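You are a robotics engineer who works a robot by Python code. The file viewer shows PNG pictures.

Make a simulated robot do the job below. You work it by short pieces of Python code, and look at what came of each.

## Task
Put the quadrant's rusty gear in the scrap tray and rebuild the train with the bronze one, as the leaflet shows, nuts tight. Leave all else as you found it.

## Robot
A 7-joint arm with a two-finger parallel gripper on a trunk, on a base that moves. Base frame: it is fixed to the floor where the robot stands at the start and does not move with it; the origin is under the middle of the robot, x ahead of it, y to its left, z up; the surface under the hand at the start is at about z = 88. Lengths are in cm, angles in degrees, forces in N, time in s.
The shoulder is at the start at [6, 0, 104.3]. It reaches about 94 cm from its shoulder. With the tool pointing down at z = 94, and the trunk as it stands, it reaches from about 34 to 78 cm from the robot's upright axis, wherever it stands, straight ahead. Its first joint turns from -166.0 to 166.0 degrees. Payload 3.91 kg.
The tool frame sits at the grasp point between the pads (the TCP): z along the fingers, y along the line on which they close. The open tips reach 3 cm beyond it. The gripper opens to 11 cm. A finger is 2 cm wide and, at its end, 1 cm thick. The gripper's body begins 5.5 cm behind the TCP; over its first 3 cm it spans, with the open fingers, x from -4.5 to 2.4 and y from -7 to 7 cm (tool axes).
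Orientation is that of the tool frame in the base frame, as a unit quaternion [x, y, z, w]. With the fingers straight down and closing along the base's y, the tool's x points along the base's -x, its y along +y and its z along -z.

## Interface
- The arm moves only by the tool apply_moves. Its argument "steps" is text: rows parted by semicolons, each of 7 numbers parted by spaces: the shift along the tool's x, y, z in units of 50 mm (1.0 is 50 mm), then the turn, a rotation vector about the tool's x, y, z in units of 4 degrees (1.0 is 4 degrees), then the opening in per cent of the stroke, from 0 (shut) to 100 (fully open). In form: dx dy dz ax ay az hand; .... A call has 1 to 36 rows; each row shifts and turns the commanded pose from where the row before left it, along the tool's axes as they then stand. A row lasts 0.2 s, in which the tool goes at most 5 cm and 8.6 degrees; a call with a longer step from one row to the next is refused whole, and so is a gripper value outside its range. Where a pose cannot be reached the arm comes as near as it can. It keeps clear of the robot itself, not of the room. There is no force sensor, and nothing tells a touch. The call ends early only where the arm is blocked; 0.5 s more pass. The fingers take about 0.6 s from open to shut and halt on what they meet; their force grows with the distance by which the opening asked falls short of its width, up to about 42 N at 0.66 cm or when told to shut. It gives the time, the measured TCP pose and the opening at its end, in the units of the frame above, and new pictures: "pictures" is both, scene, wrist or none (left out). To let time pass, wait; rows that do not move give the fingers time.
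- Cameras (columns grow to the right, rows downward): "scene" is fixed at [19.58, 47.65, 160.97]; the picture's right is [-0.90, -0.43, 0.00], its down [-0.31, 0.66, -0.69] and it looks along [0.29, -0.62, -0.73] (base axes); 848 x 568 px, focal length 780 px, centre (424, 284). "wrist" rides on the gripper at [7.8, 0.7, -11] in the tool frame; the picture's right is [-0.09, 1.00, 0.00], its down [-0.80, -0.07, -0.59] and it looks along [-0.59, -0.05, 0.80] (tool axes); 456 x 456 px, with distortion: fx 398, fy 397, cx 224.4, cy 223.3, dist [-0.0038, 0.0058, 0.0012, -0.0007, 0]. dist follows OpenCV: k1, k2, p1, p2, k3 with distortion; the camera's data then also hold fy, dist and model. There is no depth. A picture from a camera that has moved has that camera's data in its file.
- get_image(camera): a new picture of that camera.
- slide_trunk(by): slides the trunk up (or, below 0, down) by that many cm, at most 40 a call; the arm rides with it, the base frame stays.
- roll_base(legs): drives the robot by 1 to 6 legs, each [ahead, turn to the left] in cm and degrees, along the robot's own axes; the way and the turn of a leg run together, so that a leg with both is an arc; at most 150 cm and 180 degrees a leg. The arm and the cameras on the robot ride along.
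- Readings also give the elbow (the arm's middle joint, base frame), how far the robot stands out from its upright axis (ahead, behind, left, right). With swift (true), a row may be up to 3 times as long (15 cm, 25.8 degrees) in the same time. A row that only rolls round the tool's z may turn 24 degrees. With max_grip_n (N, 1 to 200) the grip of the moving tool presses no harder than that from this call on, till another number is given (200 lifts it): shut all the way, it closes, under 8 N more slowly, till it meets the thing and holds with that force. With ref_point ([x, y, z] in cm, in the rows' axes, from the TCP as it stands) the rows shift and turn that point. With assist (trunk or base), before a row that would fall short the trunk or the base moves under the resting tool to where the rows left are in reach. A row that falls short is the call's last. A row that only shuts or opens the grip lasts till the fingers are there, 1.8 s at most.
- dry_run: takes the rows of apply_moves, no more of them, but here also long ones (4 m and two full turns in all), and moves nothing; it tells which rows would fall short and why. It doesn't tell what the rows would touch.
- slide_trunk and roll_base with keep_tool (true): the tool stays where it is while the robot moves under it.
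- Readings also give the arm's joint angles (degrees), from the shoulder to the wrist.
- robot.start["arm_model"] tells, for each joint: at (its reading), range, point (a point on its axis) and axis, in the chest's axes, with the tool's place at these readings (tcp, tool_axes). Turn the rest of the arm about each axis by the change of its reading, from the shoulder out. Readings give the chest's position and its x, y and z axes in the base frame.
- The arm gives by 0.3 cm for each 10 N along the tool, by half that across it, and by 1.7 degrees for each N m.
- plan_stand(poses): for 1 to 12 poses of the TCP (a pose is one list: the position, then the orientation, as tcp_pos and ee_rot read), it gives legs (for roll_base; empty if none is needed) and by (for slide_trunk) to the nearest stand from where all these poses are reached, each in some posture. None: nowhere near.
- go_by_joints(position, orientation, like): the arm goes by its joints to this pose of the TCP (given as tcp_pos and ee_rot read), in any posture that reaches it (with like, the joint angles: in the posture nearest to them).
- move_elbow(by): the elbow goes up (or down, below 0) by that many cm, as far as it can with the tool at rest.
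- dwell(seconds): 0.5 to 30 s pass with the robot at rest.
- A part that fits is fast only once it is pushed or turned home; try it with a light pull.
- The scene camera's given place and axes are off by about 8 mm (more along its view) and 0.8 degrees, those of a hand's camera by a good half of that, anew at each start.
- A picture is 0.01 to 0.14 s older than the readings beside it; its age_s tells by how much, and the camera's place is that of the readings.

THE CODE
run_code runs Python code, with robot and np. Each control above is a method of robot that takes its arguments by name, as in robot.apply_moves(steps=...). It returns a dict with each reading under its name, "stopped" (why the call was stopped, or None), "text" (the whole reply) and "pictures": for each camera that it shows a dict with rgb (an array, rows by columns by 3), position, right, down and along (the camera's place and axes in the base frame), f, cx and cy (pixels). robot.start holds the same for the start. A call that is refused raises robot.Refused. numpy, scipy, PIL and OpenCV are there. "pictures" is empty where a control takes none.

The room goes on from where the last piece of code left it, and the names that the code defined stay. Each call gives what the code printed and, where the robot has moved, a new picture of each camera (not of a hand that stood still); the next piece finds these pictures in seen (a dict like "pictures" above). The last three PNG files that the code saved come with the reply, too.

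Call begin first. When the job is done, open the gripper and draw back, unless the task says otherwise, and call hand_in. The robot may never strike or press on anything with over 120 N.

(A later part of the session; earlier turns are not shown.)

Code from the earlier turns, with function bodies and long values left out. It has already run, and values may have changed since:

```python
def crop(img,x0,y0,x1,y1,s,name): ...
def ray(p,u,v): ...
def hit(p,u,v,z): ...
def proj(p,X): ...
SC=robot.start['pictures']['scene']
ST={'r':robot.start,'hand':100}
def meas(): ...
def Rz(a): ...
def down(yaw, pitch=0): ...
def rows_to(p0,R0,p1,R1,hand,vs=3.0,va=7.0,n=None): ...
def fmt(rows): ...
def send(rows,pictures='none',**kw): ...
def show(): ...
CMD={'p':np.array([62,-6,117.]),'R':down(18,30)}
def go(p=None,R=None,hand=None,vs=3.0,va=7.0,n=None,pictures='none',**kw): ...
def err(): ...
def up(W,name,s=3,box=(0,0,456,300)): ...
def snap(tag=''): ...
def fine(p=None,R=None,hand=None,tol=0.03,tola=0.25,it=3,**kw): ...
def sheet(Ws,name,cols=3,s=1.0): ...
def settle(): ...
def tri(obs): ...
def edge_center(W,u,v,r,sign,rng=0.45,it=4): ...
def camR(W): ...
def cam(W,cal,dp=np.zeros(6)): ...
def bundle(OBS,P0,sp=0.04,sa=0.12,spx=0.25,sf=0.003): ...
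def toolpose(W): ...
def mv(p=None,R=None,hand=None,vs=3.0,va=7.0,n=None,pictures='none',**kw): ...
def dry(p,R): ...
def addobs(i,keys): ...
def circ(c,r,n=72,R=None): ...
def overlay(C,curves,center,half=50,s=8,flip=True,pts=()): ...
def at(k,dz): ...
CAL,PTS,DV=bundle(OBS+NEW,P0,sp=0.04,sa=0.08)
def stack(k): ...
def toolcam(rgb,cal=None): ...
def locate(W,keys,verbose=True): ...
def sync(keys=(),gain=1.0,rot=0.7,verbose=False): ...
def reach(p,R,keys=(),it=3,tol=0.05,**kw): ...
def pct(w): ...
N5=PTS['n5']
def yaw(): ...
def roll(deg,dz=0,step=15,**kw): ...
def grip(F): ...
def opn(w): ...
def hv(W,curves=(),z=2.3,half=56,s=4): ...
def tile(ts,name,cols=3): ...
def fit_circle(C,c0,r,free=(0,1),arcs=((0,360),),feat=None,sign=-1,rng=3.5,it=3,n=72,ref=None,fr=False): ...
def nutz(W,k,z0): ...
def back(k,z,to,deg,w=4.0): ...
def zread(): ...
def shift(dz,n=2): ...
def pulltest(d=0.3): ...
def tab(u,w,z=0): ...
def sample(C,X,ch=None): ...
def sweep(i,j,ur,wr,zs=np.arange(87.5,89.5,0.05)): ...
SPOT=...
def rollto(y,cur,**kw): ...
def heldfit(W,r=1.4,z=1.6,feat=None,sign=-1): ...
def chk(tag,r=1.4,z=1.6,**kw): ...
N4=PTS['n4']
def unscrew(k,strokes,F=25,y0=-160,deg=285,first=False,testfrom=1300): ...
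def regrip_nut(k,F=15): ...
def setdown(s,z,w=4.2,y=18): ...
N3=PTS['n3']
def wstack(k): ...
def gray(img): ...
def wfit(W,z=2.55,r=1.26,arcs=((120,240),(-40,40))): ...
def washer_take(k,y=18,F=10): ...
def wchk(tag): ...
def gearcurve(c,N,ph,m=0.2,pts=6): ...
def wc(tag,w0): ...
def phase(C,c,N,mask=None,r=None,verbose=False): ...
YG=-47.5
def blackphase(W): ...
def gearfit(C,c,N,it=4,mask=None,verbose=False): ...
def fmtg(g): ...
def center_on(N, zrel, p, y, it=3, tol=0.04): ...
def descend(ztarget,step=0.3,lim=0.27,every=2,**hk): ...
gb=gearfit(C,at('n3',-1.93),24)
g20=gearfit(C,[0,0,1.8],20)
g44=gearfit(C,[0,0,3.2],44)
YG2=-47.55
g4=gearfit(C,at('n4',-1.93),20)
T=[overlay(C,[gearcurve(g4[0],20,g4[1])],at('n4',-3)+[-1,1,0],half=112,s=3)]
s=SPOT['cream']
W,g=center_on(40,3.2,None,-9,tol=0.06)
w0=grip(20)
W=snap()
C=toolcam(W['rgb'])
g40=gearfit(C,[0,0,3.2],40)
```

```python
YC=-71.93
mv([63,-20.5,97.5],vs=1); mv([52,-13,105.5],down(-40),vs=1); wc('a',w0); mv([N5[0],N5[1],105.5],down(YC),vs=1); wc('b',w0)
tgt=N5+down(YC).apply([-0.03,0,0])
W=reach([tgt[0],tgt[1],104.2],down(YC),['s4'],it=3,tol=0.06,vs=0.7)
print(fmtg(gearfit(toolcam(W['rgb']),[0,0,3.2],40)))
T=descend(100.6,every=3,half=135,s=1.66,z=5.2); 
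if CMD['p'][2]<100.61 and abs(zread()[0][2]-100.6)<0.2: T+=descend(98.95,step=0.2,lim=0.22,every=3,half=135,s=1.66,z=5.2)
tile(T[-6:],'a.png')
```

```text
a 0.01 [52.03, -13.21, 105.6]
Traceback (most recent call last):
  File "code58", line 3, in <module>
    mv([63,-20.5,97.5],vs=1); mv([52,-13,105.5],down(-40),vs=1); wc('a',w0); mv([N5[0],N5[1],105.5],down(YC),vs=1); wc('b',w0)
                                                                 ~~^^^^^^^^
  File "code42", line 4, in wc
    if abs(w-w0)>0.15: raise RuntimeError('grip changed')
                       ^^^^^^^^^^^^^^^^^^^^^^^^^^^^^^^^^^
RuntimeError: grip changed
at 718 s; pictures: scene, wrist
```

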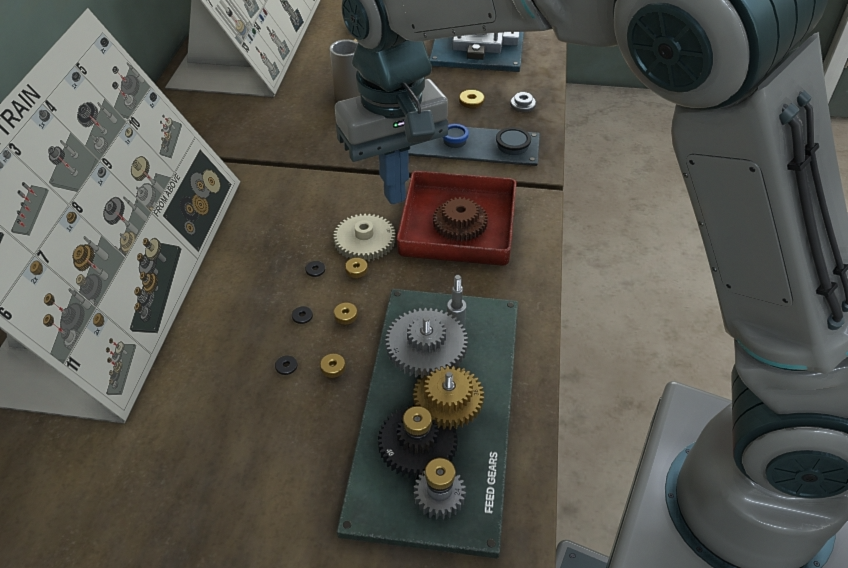

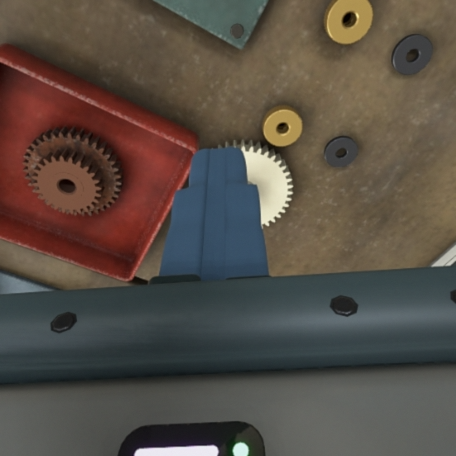

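```python
opn(11); mv([58,-17,101],down(-40)); Wa=sync(); mv([58.5,-17,100],down(30)); Wb=sync()
for W in (Wa,Wb):
    C=cam(W,CAL); c=hit(SC,365,229,90.7); print(c, proj(C,c))
up(Wa,'a.png'); up(Wb,'b.png')
```

```text
sync at [ 58.01 -17.13 101.01] err [ 0.01 -0.13  0.01] [ 0.21 -0.04  0.  ] w 10.98
sync at [ 58.57 -16.93 100.12] err [0.07 0.07 0.12] [-0.01  0.18 -0.07] w 10.98
[ 59.38 -18.12  90.7 ] [[225.75 133.57]]
[ 59.38 -18.12  90.7 ] [[194.94 115.68]]
at 724 s; pictures: scene, wrist, a.png, b.png
```

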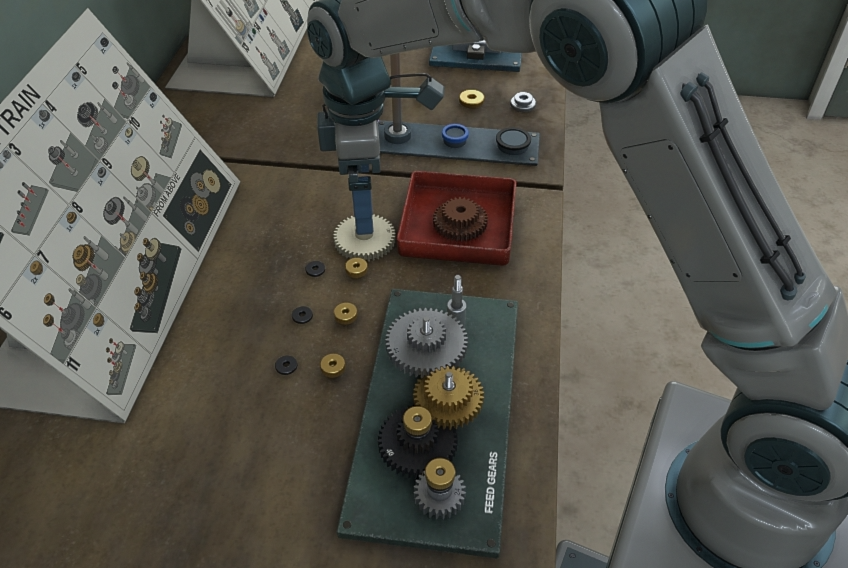

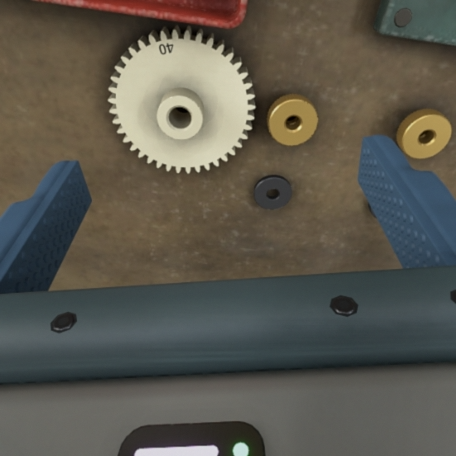

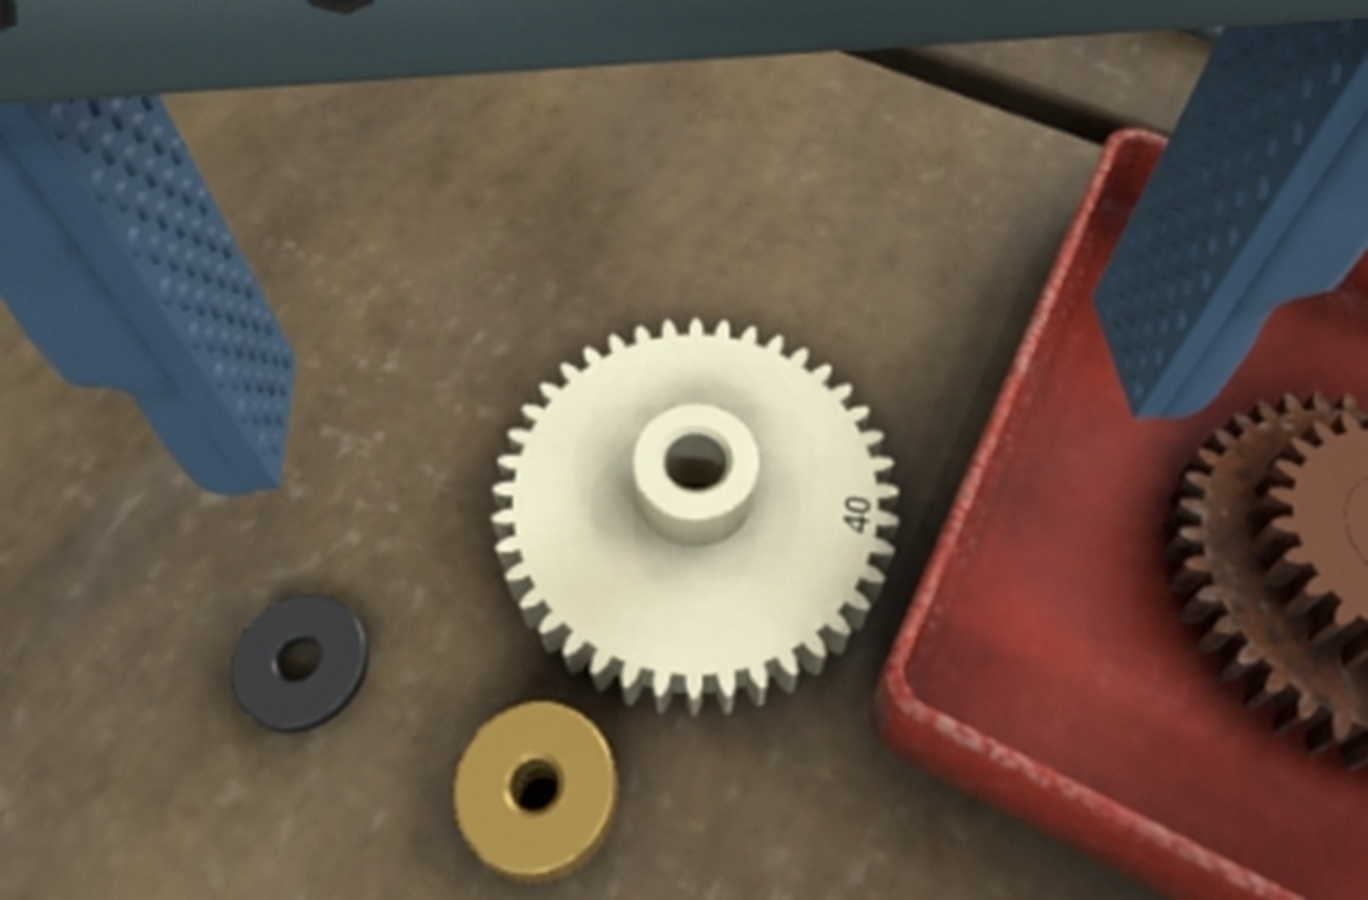

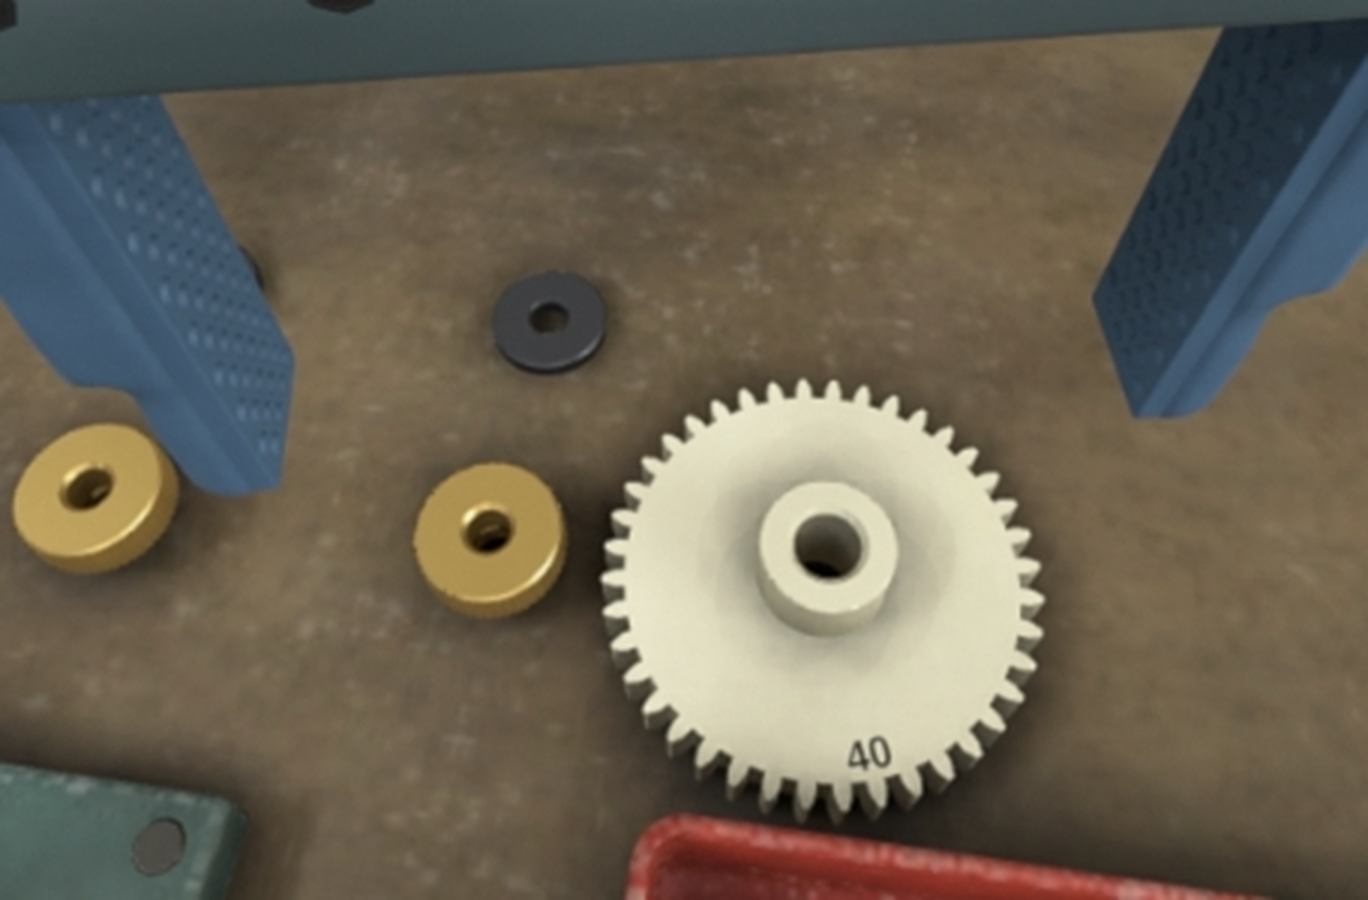

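```python
gs=[]
for W,uv in ((Wa,(456-696/3,300-459/3)),(Wb,(456-829/3,300-545/3))):
    C=cam(W,CAL); c=hit(C,*uv,90.72); g=gearfit(C,c-[0,0,1.4],40); print(c,fmtg(g)); gs.append(g[0])
q=np.mean(gs,0); YP=18
mv([q[0],q[1],99],down(YP),hand=pct(4.2))
W=reach([q[0],q[1],95.2],down(YP),it=1,vs=1.5)
g=gearfit(cam(W,CAL),[q[0],q[1],89.32],40); print(fmtg(g))
W=reach([g[0][0],g[0][1],92.42],down(YP),it=1,tol=0.07,vs=0.8)
W,g=center_on(40,3.15,None,YP,tol=0.06)
w0=grip(40); print(w0)
shift(0.5,n=3); settle(); W=snap(); C=toolcam(W['rgb']); g40=gearfit(C,[0,0,3.15],40); print(fmtg(g40)); tile([hv(W,[circ([0,0,1.75],0.62),circ([0,0,3.15],4.2,160)],half=112,s=3,z=4.5)],'a.png',1)
```

```text
[ 59.9  -18.79  90.72] c [ 59.85 -18.76  89.32] ph -0.34 res 0.003 n 40
[ 59.86 -18.81  90.72] c [ 59.85 -18.83  89.32] ph -0.35 res 0.003 n 40
sync at [ 59.9  -18.82  95.23] err [ 0.05 -0.02  0.03] [ 0.24 -0.18  0.36] w 4.22
c [ 59.87 -18.82  89.32] ph -0.34 res 0.004 n 31
sync at [ 59.78 -18.96  92.35] err [-0.09 -0.14 -0.07] [-0.45  0.12 -0.12] w 4.22
c [-0.    0.    3.15] ph 0.13 res 0.004 n 29 [ 59.75 -18.89  92.39]
2.4
c [-0.   -0.01  3.15] ph 0.24 res 0.005 n 28
at 732 s; pictures: scene, wrist, a.png
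```

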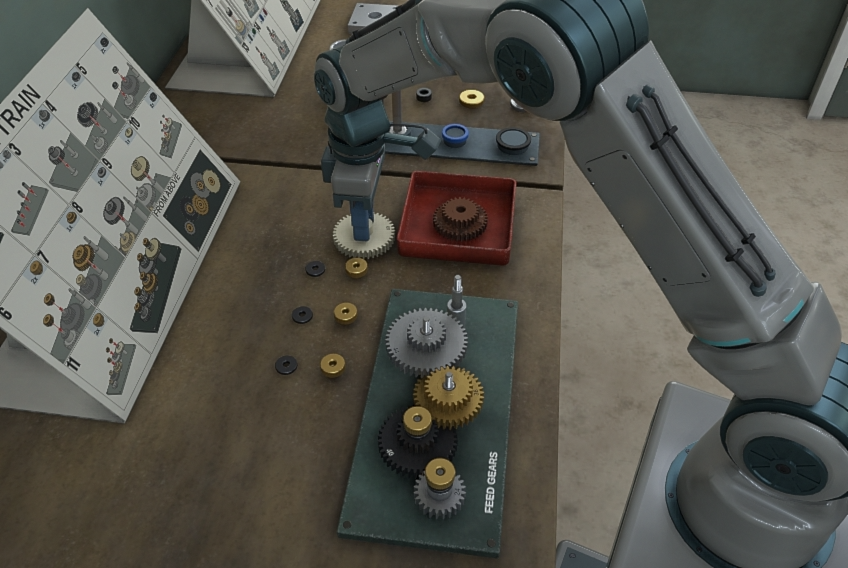

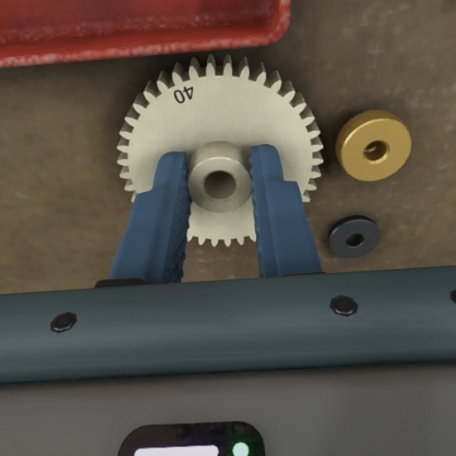

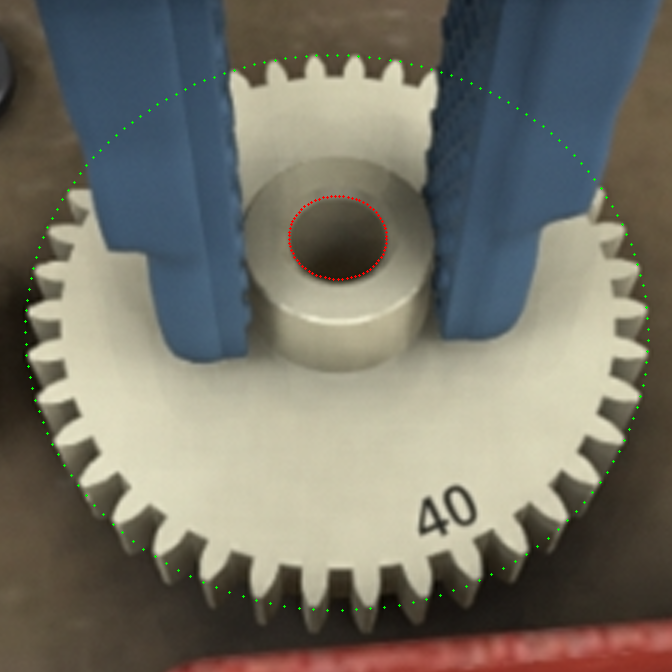

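```python
YC=-72.93
def carry(pts,w0,vs=0.6,seg=2.5,fit=None):
    for p in pts:
        p=np.array(p,float); p0=CMD['p'].copy(); n=max(1,int(np.ceil(np.linalg.norm(p-p0)/seg)))
        for i in range(1,n+1):
            mv(p0+(p-p0)*i/n,vs=vs); w=ST['r']['gripper_width']
            if abs(w-w0)>0.1: print('grip changed at',ST['r']['tcp_pos'],w); raise RuntimeError('grip changed')
        print('at',ST['r']['tcp_pos'],w,fit() if fit else '')
cf=lambda: fmtg(gearfit(toolcam(snap()['rgb']),[0,0,3.15],40))
roll(YC-YP,step=6); print(cf())
carry([[60.3,-18.6,96.4],[53,-12.5,96.4],[50.5,-11.5,104.3],[N5[0],N5[1],104.3]],w0,fit=cf)
W=reach([N5[0],N5[1],104.1],down(YC),['s4'],it=3,tol=0.06,vs=0.7); print(cf())
```

```text
c [-0.01 -0.01  3.15] ph 0.20 res 0.004 n 28
at [60.38, -18.46, 96.27] 2.4 c [-0.   -0.01  3.15] ph 0.21 res 0.003 n 28
at [53.0, -12.27, 96.44] 2.4 c [-0.   -0.01  3.15] ph 0.20 res 0.003 n 28
at [50.54, -11.36, 104.28] 2.4 c [-0.   -0.01  3.15] ph 0.19 res 0.004 n 29
at [41.58, -7.42, 104.06] 2.4 c [-0.   -0.01  3.15] ph 0.16 res 0.003 n 28
sync at [ 41.55  -7.43 104.04] err [-0.04  0.21 -0.06] [ 0.07 -0.05  0.08] w 2.4
sync at [ 41.58  -7.66 104.08] err [-0.   -0.02 -0.02] [ 0.02 -0.05  0.09] w 2.4
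c [-0.   -0.01  3.15] ph 0.16 res 0.003 n 28
at 755 s; pictures: scene, wrist
```

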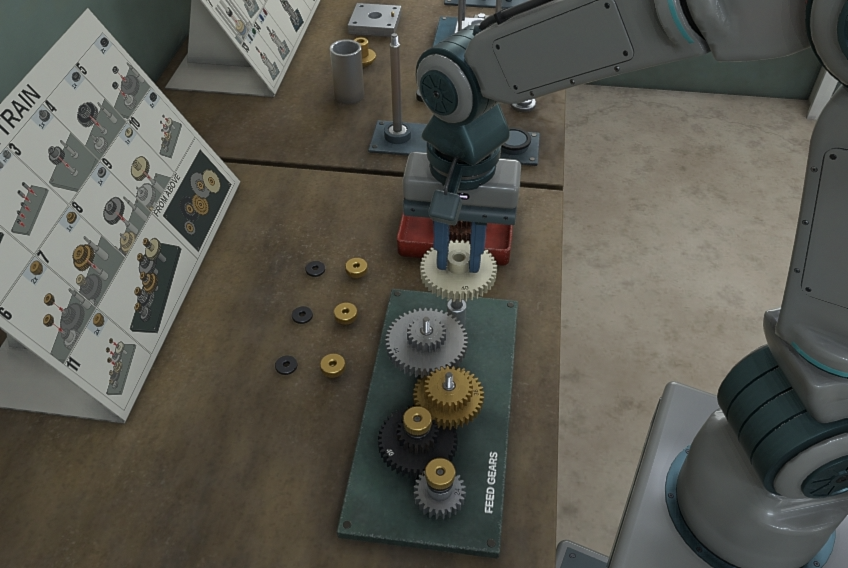

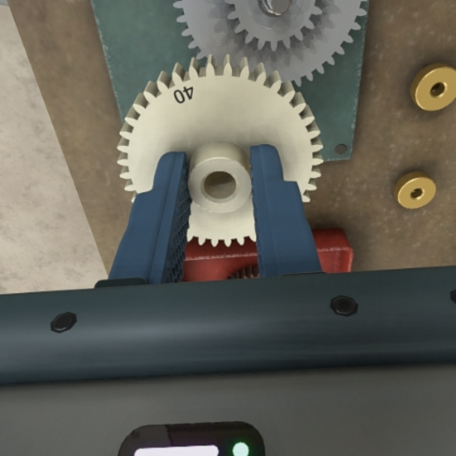

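```python
T=descend(100.55,every=3,half=135,s=1.66,z=5.2); 
if CMD['p'][2]<100.56 and abs(zread()[0][2]-100.55)<0.2: T+=descend(98.85,step=0.2,lim=0.22,every=3,half=135,s=1.66,z=5.2)
tile(T[-6:],'a.png')
```

```text
103.80 [-0.01  0.04 -0.05] [-0.03 -0.01  0.11]
103.50 [ 0.05  0.09 -0.01] [ 0.1  -0.08  0.09]
103.20 [-0.04  0.05  0.12] [ 0.03 -0.07  0.08]
102.90 [0.05 0.05 0.1 ] [ 0.04 -0.1   0.06]
102.60 [-0.06  0.06 -0.07] [ 0.03 -0.09  0.09]
102.30 [-0.01  0.01 -0.12] [ 0.02 -0.05  0.08]
102.00 [-0.04 -0.02  0.  ] [ 0.04 -0.08  0.03]
101.70 [-0.02  0.02 -0.06] [ 0.04 -0.08  0.1 ]
101.40 [ 0.04 -0.02 -0.02] [ 0.04 -0.05  0.09]
101.10 [ 0.02  0.01 -0.17] [-0.05  0.04  0.14]
100.80 [-0.02  0.02 -0.  ] [-0.04 -0.07  0.12]
100.55 [ 0.02  0.06 -0.02] [-0.06 -0.11  0.13]
100.35 [-0.04  0.07 -0.03] [ 0.05 -0.09  0.07]
100.15 [0.04 0.02 0.12] [ 0.02 -0.05  0.08]
99.95 [-0.02  0.07  0.1 ] [-0.02 -0.09  0.1 ]
99.75 [0.02 0.07 0.03] [-0.07 -0.07  0.16]
99.55 [ 0.02 -0.02  0.02] [-0.03 -0.06  0.15]
99.35 [0.   0.11 0.07] [ 0.02 -0.05  0.06]
99.15 [ 0.09 -0.    0.06] [-0.04 -0.05  0.16]
98.95 [0.04 0.01 0.1 ] [ 0.04 -0.04  0.13]
98.85 [0.04 0.   0.19] [-0.05 -0.08  0.14]
at 770 s; pictures: scene, wrist, a.png
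```

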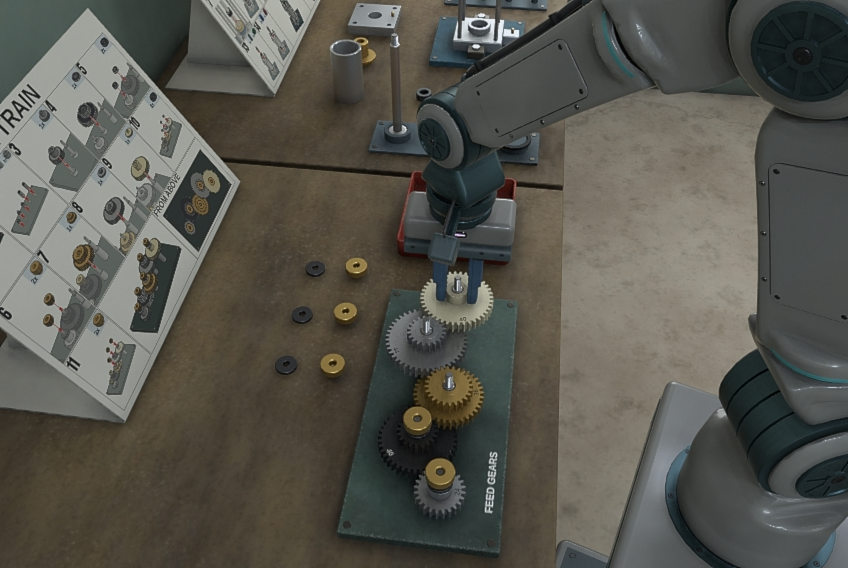

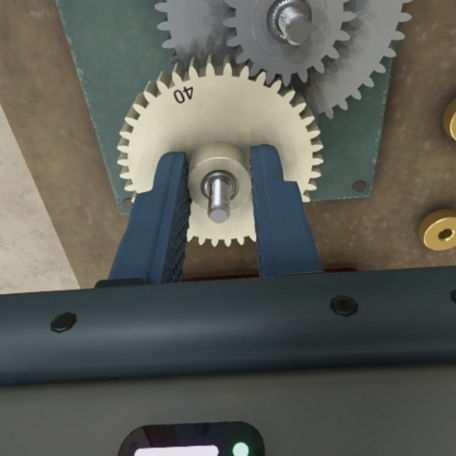

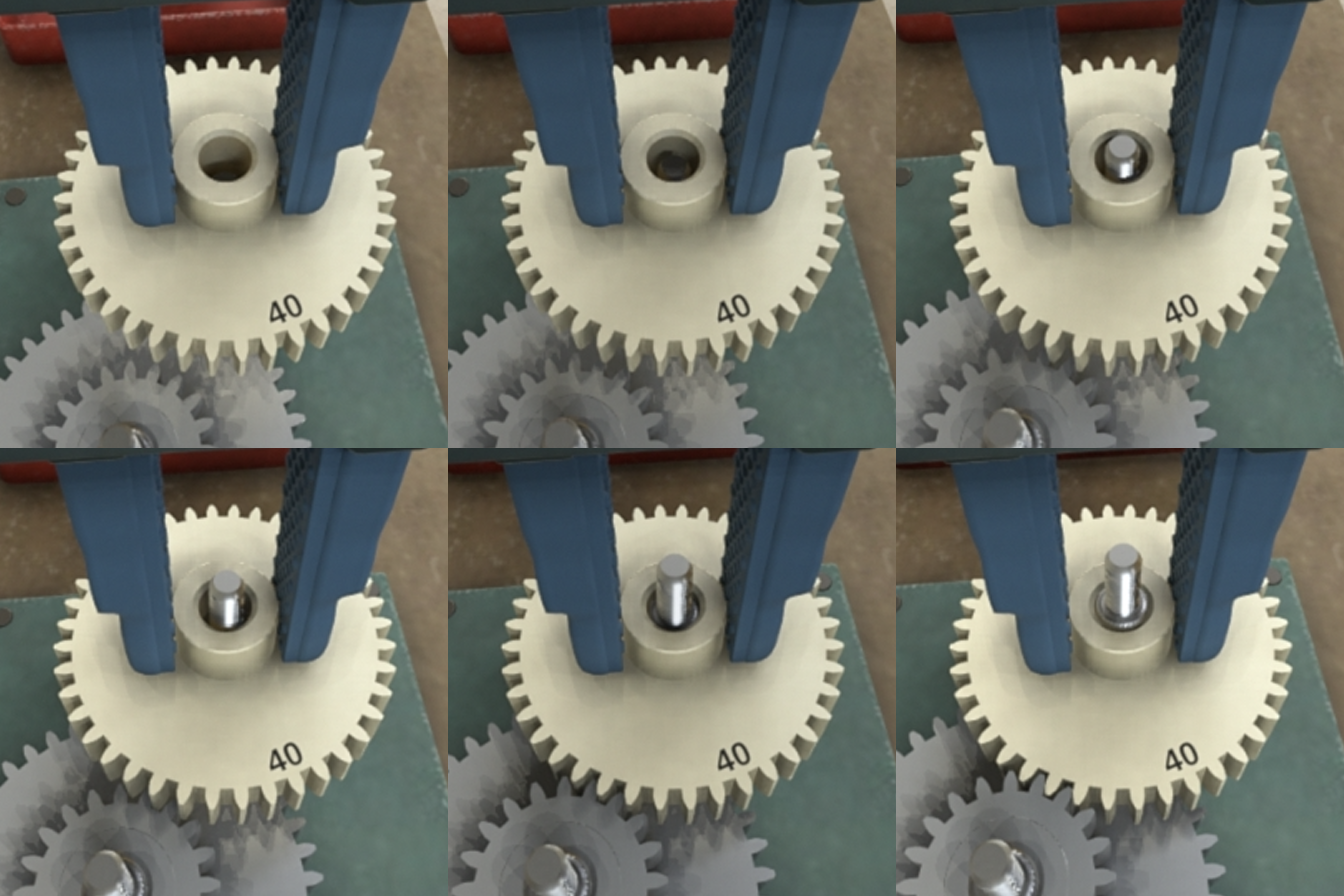

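```python
shift(0.12,n=1); opn(4.2); shift(2.5,n=3); mv([N5[0],N5[1],105])
def wfit2(C,c0,r=1.28,dz=0.5):
    # dark washer: far arc on the top edge; then check with hole edge
    c,_,e=fit_circle(C,c0,r,arcs=((100,260),),rng=6,feat=gray,sign=1); return c,e
def washer_pick(name,y=18):
    s=SPOT[name]; mv([s[0],s[1],103],down(y),hand=pct(3.8))
    W=reach([s[0],s[1],93],down(y),it=1,vs=1.5)
    c,e=wfit2(cam(W,CAL),[s[0],s[1],88.6]); print('seen',c,e)
    W=reach([c[0],c[1],91.35],down(y),it=1,tol=0.07,vs=0.6)
    mv([c[0],c[1],91.08],n=2)
    for i in range(3):
        settle(); W=snap(); ct,e=wfit2(toolcam(W['rgb']),[0,0,2.52]); print(ct,e,toolpose(W)[0])
        d=CMD['R'].apply([ct[0],ct[1],0])
        if np.linalg.norm(d)<0.09: break
        mv(CMD['p']+0.7*d,n=2)
    T=[hv(W,[circ(ct,1.28),circ(ct,0.45,24)])]
    w0=grip(12); shift(0.5,n=3); settle(); W=snap(); ct,e=wfit2(toolcam(W['rgb']),[0,0,2.52]); print('held',w0,ct,e)
    T.append(hv(W,[circ(ct,1.28),circ(ct,0.45,24)])); tile(T,'a.png',2); return w0,ct
w0,ct=washer_pick('w3')
```

```text
sync at [58.14  4.14 93.13] err [ 0.08 -0.01  0.13] [-0.07  0.02 -0.1 ] w 3.77
seen [58.13  4.04 88.6 ] 0.15379210499583162
sync at [58.11  4.07 91.28] err [-0.03  0.03 -0.07] [-0.04  0.06 -0.11] w 3.77
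[-0.06 -0.04  2.52] 0.7171089029776265 [58.11  4.23 90.97]
held 2.53 [-0.02 -0.02  2.52] 0.3042342599067513
at 785 s; pictures: scene, wrist, a.png
```

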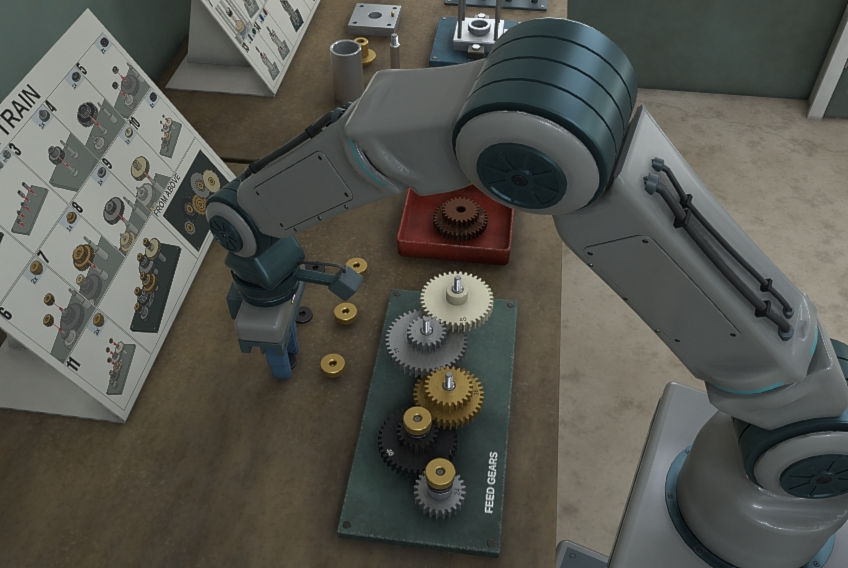

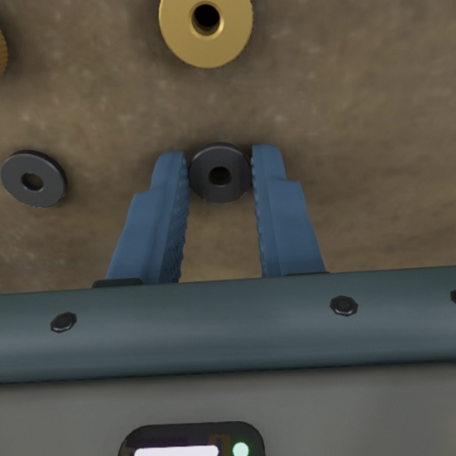

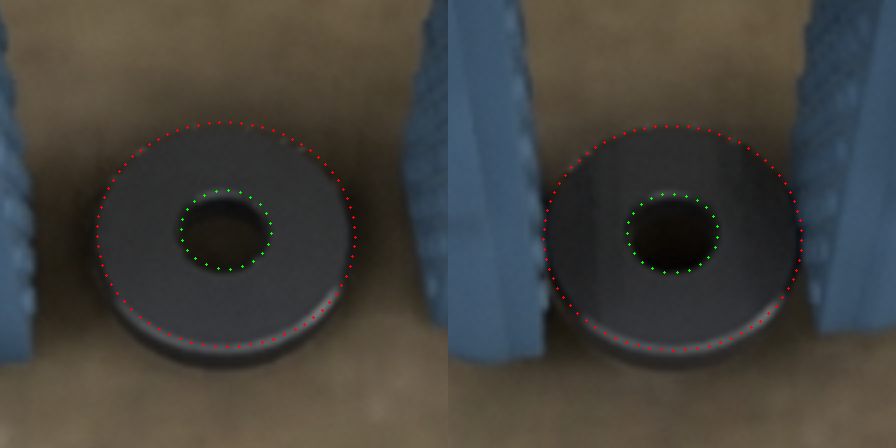

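```python
roll(-71-18,step=8)
carry([[58.1,4.1,93.4],[49,5,93.6],[48,5,100.3],[N3[0],N3[1],100.3]],w0,vs=0.7,seg=3.5)
W=reach([N3[0],N3[1],99.75],down(-71),['n2'],it=3,tol=0.06,vs=0.5)
def studview(W,k,zt,r,rh,s=6,half=56):
    C=toolcam(W['rgb']); p,R=W['est'] if 'est' in W else toolpose(W); st=R.inv().apply(PTS[k]-p); print('stud in tool',st)
    return hv(W,[circ([0,0,zt],r),circ([0,0,zt],rh,24),circ(st,0.3,24)],s=s,half=half,z=2.8)
tile([studview(W,'n3',2.52,1.28,0.45)],'a.png',1)
```

```text
at [58.09, 4.19, 93.51] 2.53 
at [49.08, 4.98, 93.6] 2.53 
at [48.21, 5.0, 100.25] 2.53 
at [38.07, 3.03, 100.19] 2.53 
sync at [38.    3.03 99.6 ] err [ 0.13 -0.04 -0.15] [ 0.11 -0.09  0.18] w 2.53
sync at [37.91  3.02 99.73] err [ 0.04 -0.05 -0.02] [ 0.06 -0.06  0.17] w 2.53
sync at [37.91  3.03 99.89] err [ 0.04 -0.04  0.14] [ 0.15 -0.01 -0.29] w 2.53
stud in tool [ 0.04 -0.03  3.44]
at 804 s; pictures: scene, wrist, a.png
```

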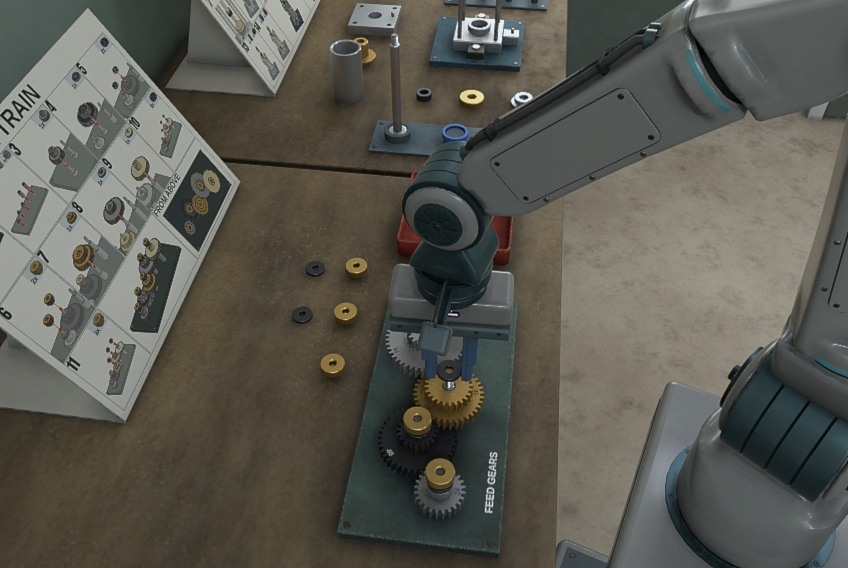

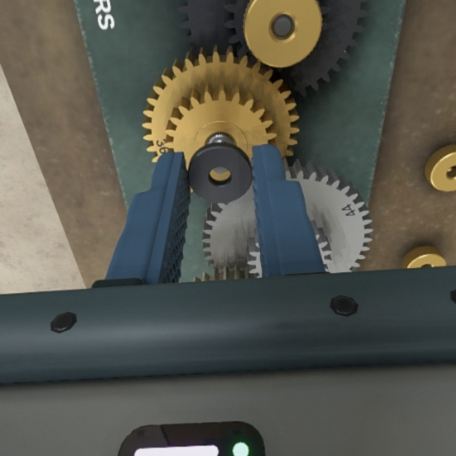

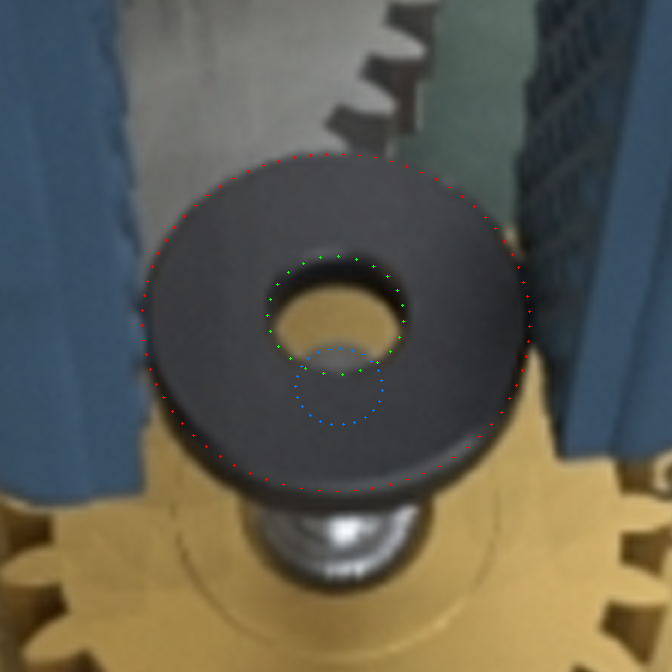

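```python
T=descend(97.55,step=0.2,lim=0.25,every=2,half=56,s=4); tile(T[-6:],'a.png'); print(ST['r']['gripper_width'])
```

```text
99.55 [-0.05 -0.03 -0.  ] [ 0.08 -0.07 -0.32]
99.35 [-0.05  0.12 -0.  ] [ 0.08 -0.07 -0.34]
99.15 [ 0.04 -0.01 -0.1 ] [ 0.13 -0.07 -0.43]
98.95 [-0.03 -0.    0.  ] [ 0.15 -0.12 -0.36]
98.75 [-0.02 -0.09 -0.01] [ 0.06 -0.18 -0.31]
98.55 [-0.04 -0.02  0.03] [ 0.16 -0.17 -0.31]
98.35 [-0.01 -0.05  0.03] [ 0.15 -0.1  -0.37]
98.15 [0.01 0.05 0.08] [ 0.07 -0.11 -0.37]
97.95 [-0.06  0.06  0.04] [ 0.04 -0.05 -0.35]
97.75 [-0.06  0.02  0.01] [ 0.11 -0.15 -0.37]
97.55 [0.03 0.   0.01] [ 0.11 -0.06 -0.21]
2.53
at 812 s; pictures: scene, wrist, a.png
```

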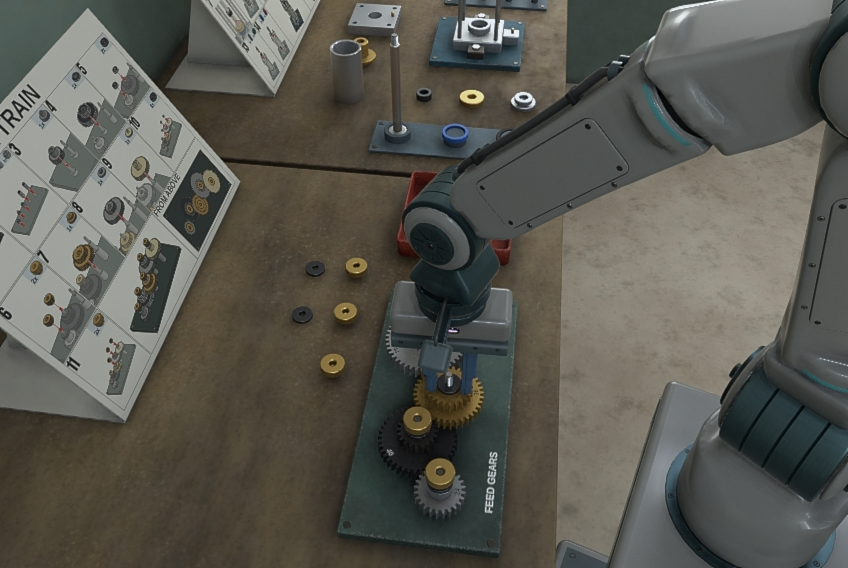

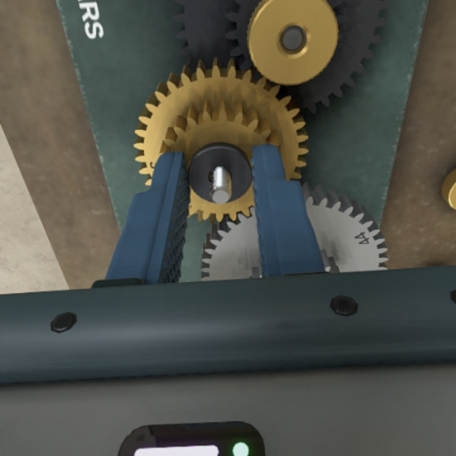

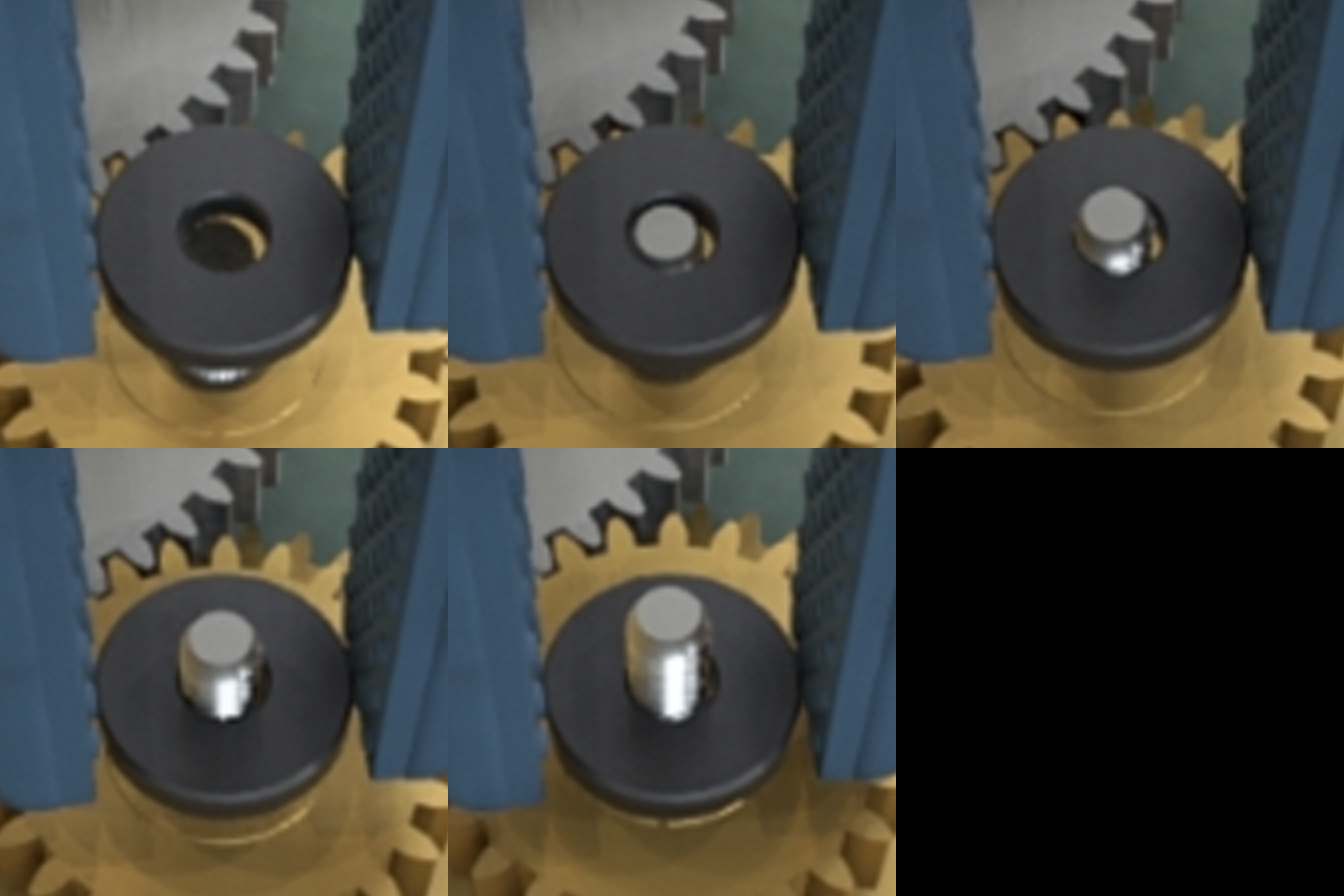

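```python
opn(3.8); shift(2.5,n=3); mv([N3[0],N3[1],104])
w0,ct=washer_pick('w4')
roll(-71-18,step=8); s=SPOT['w4']
carry([[s[0],s[1],93.4],[52,-1.5,93.6],[51.5,-1.5,101.6],[N4[0],N4[1],101.6]],w0,vs=0.7,seg=3.5)
tgt=N4-down(-71).apply([ct[0]+0.02,0,0])
W=reach([tgt[0],tgt[1],101.15],down(-71),['s4'],it=3,tol=0.06,vs=0.5)
W=sync(['s4'],gain=0,rot=0); print(fmtg(gearfit(toolcam(W['rgb']),[0,0,101.15-94.51],44)))
tile([studview(W,'n4',2.52,1.28,0.45)],'b.png',1)
```

```text
sync at [60.49 -3.21 92.94] err [-0.05  0.26 -0.06] [ 0.12 -0.08  0.1 ] w 3.81
seen [60.51 -3.27 88.6 ] 0.12118468386195592
sync at [60.5  -3.35 91.36] err [-0.01 -0.07  0.01] [-0.01 -0.12  0.07] w 3.81
[-0.    0.02  2.52] 0.33791940187984537 [60.48 -3.44 91.11]
held 2.57 [-0.    0.01  2.52] 0.4792286201178082
at [60.7, -3.51, 93.49] 2.57 
at [52.02, -1.56, 93.64] 2.57 
at [51.62, -1.52, 101.48] 2.57 
at [42.87, -1.7, 101.58] 2.57 
sync at [ 42.75  -1.71 101.17] err [0.03 0.03 0.02] [-0.09  0.37 -0.01] w 2.53
sync at [ 42.65  -1.88 101.13] err [-0.06 -0.14 -0.02] [ 0.02  0.01 -0.04] w 2.53
sync at [ 42.78  -1.75 101.18] err [ 0.06 -0.01  0.03] [ 0.01 -0.07 -0.05] w 2.53
sync at [ 42.78  -1.75 101.18] err [ 0.06 -0.01  0.03] [ 0.01 -0.07 -0.05] w 2.53
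c [ 0.02 -0.07  6.64] ph 0.68 res 0.005 n 35
stud in tool [ 0.04 -0.06  3.33]
at 847 s; pictures: scene, wrist, a.png, b.png
```

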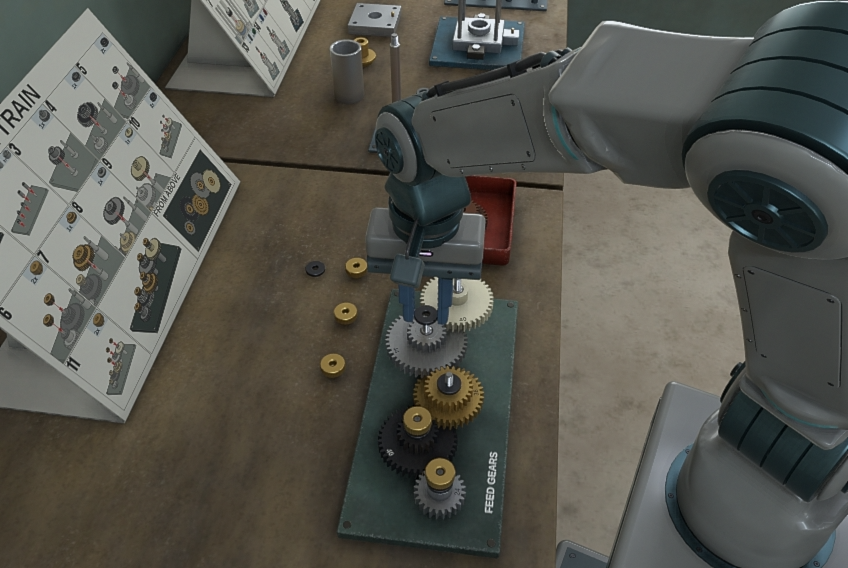

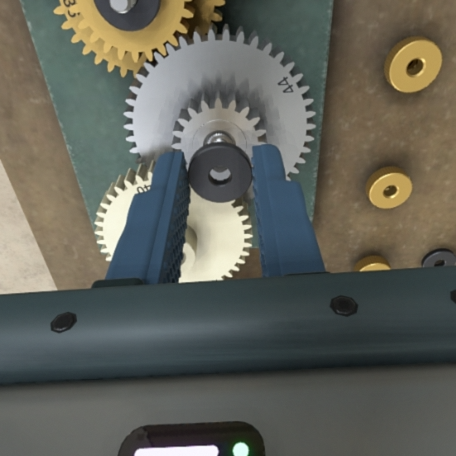

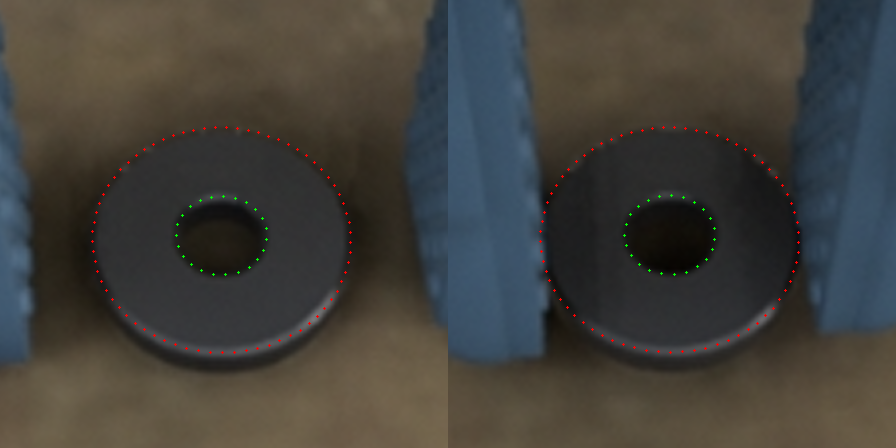

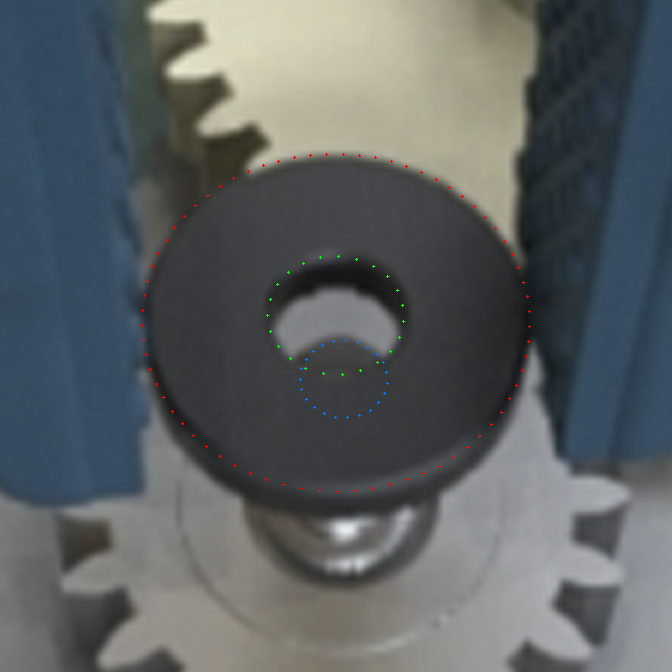

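```python
mv(CMD['p']+CMD['R'].apply([0,-0.03,0]),n=1)
T=descend(98.94,step=0.2,lim=0.25,every=2,half=56,s=4); tile(T[-6:],'a.png'); print(ST['r']['gripper_width']); show()
```

```text
100.95 [-0.11  0.12  0.03] [ 0.03 -0.03 -0.05]
100.75 [-0.1   0.08 -0.  ] [ 0.02 -0.08  0.04]
100.55 [-0.03  0.07  0.12] [ 0.06 -0.22 -0.02]
100.35 [-0.04  0.02 -0.  ] [-0.04 -0.25  0.01]
100.15 [ 0.03  0.03 -0.02] [ 0.01 -0.29  0.07]
99.95 [-0.08  0.07  0.14] [ 0.03 -0.3   0.05]
99.75 [-0.05  0.1   0.2 ] [-0.04 -0.3  -0.01]
99.55 [-0.01  0.01  0.07] [-0.01 -0.3   0.09]
99.35 [ 0.03  0.02 -0.01] [-0.05 -0.33  0.05]
99.15 [-0.05  0.05  0.02] [ 0.04 -0.35 -0.  ]
98.95 [ 0.03 -0.12  0.05] [-0.03 -0.22  0.1 ]
98.94 [ 0.02 -0.11  0.03] [ 0.   -0.25  0.11]
2.53
t 854.9 tcp [42.7, -1.9, 98.98] rot [0.58, 0.815, 0.002, 0.003] w 2.53 j [-62.5, 24.1, -76.7, 126.7, 30.7, 51.4, 37.8]
at 855 s; pictures: scene, wrist, a.png
```

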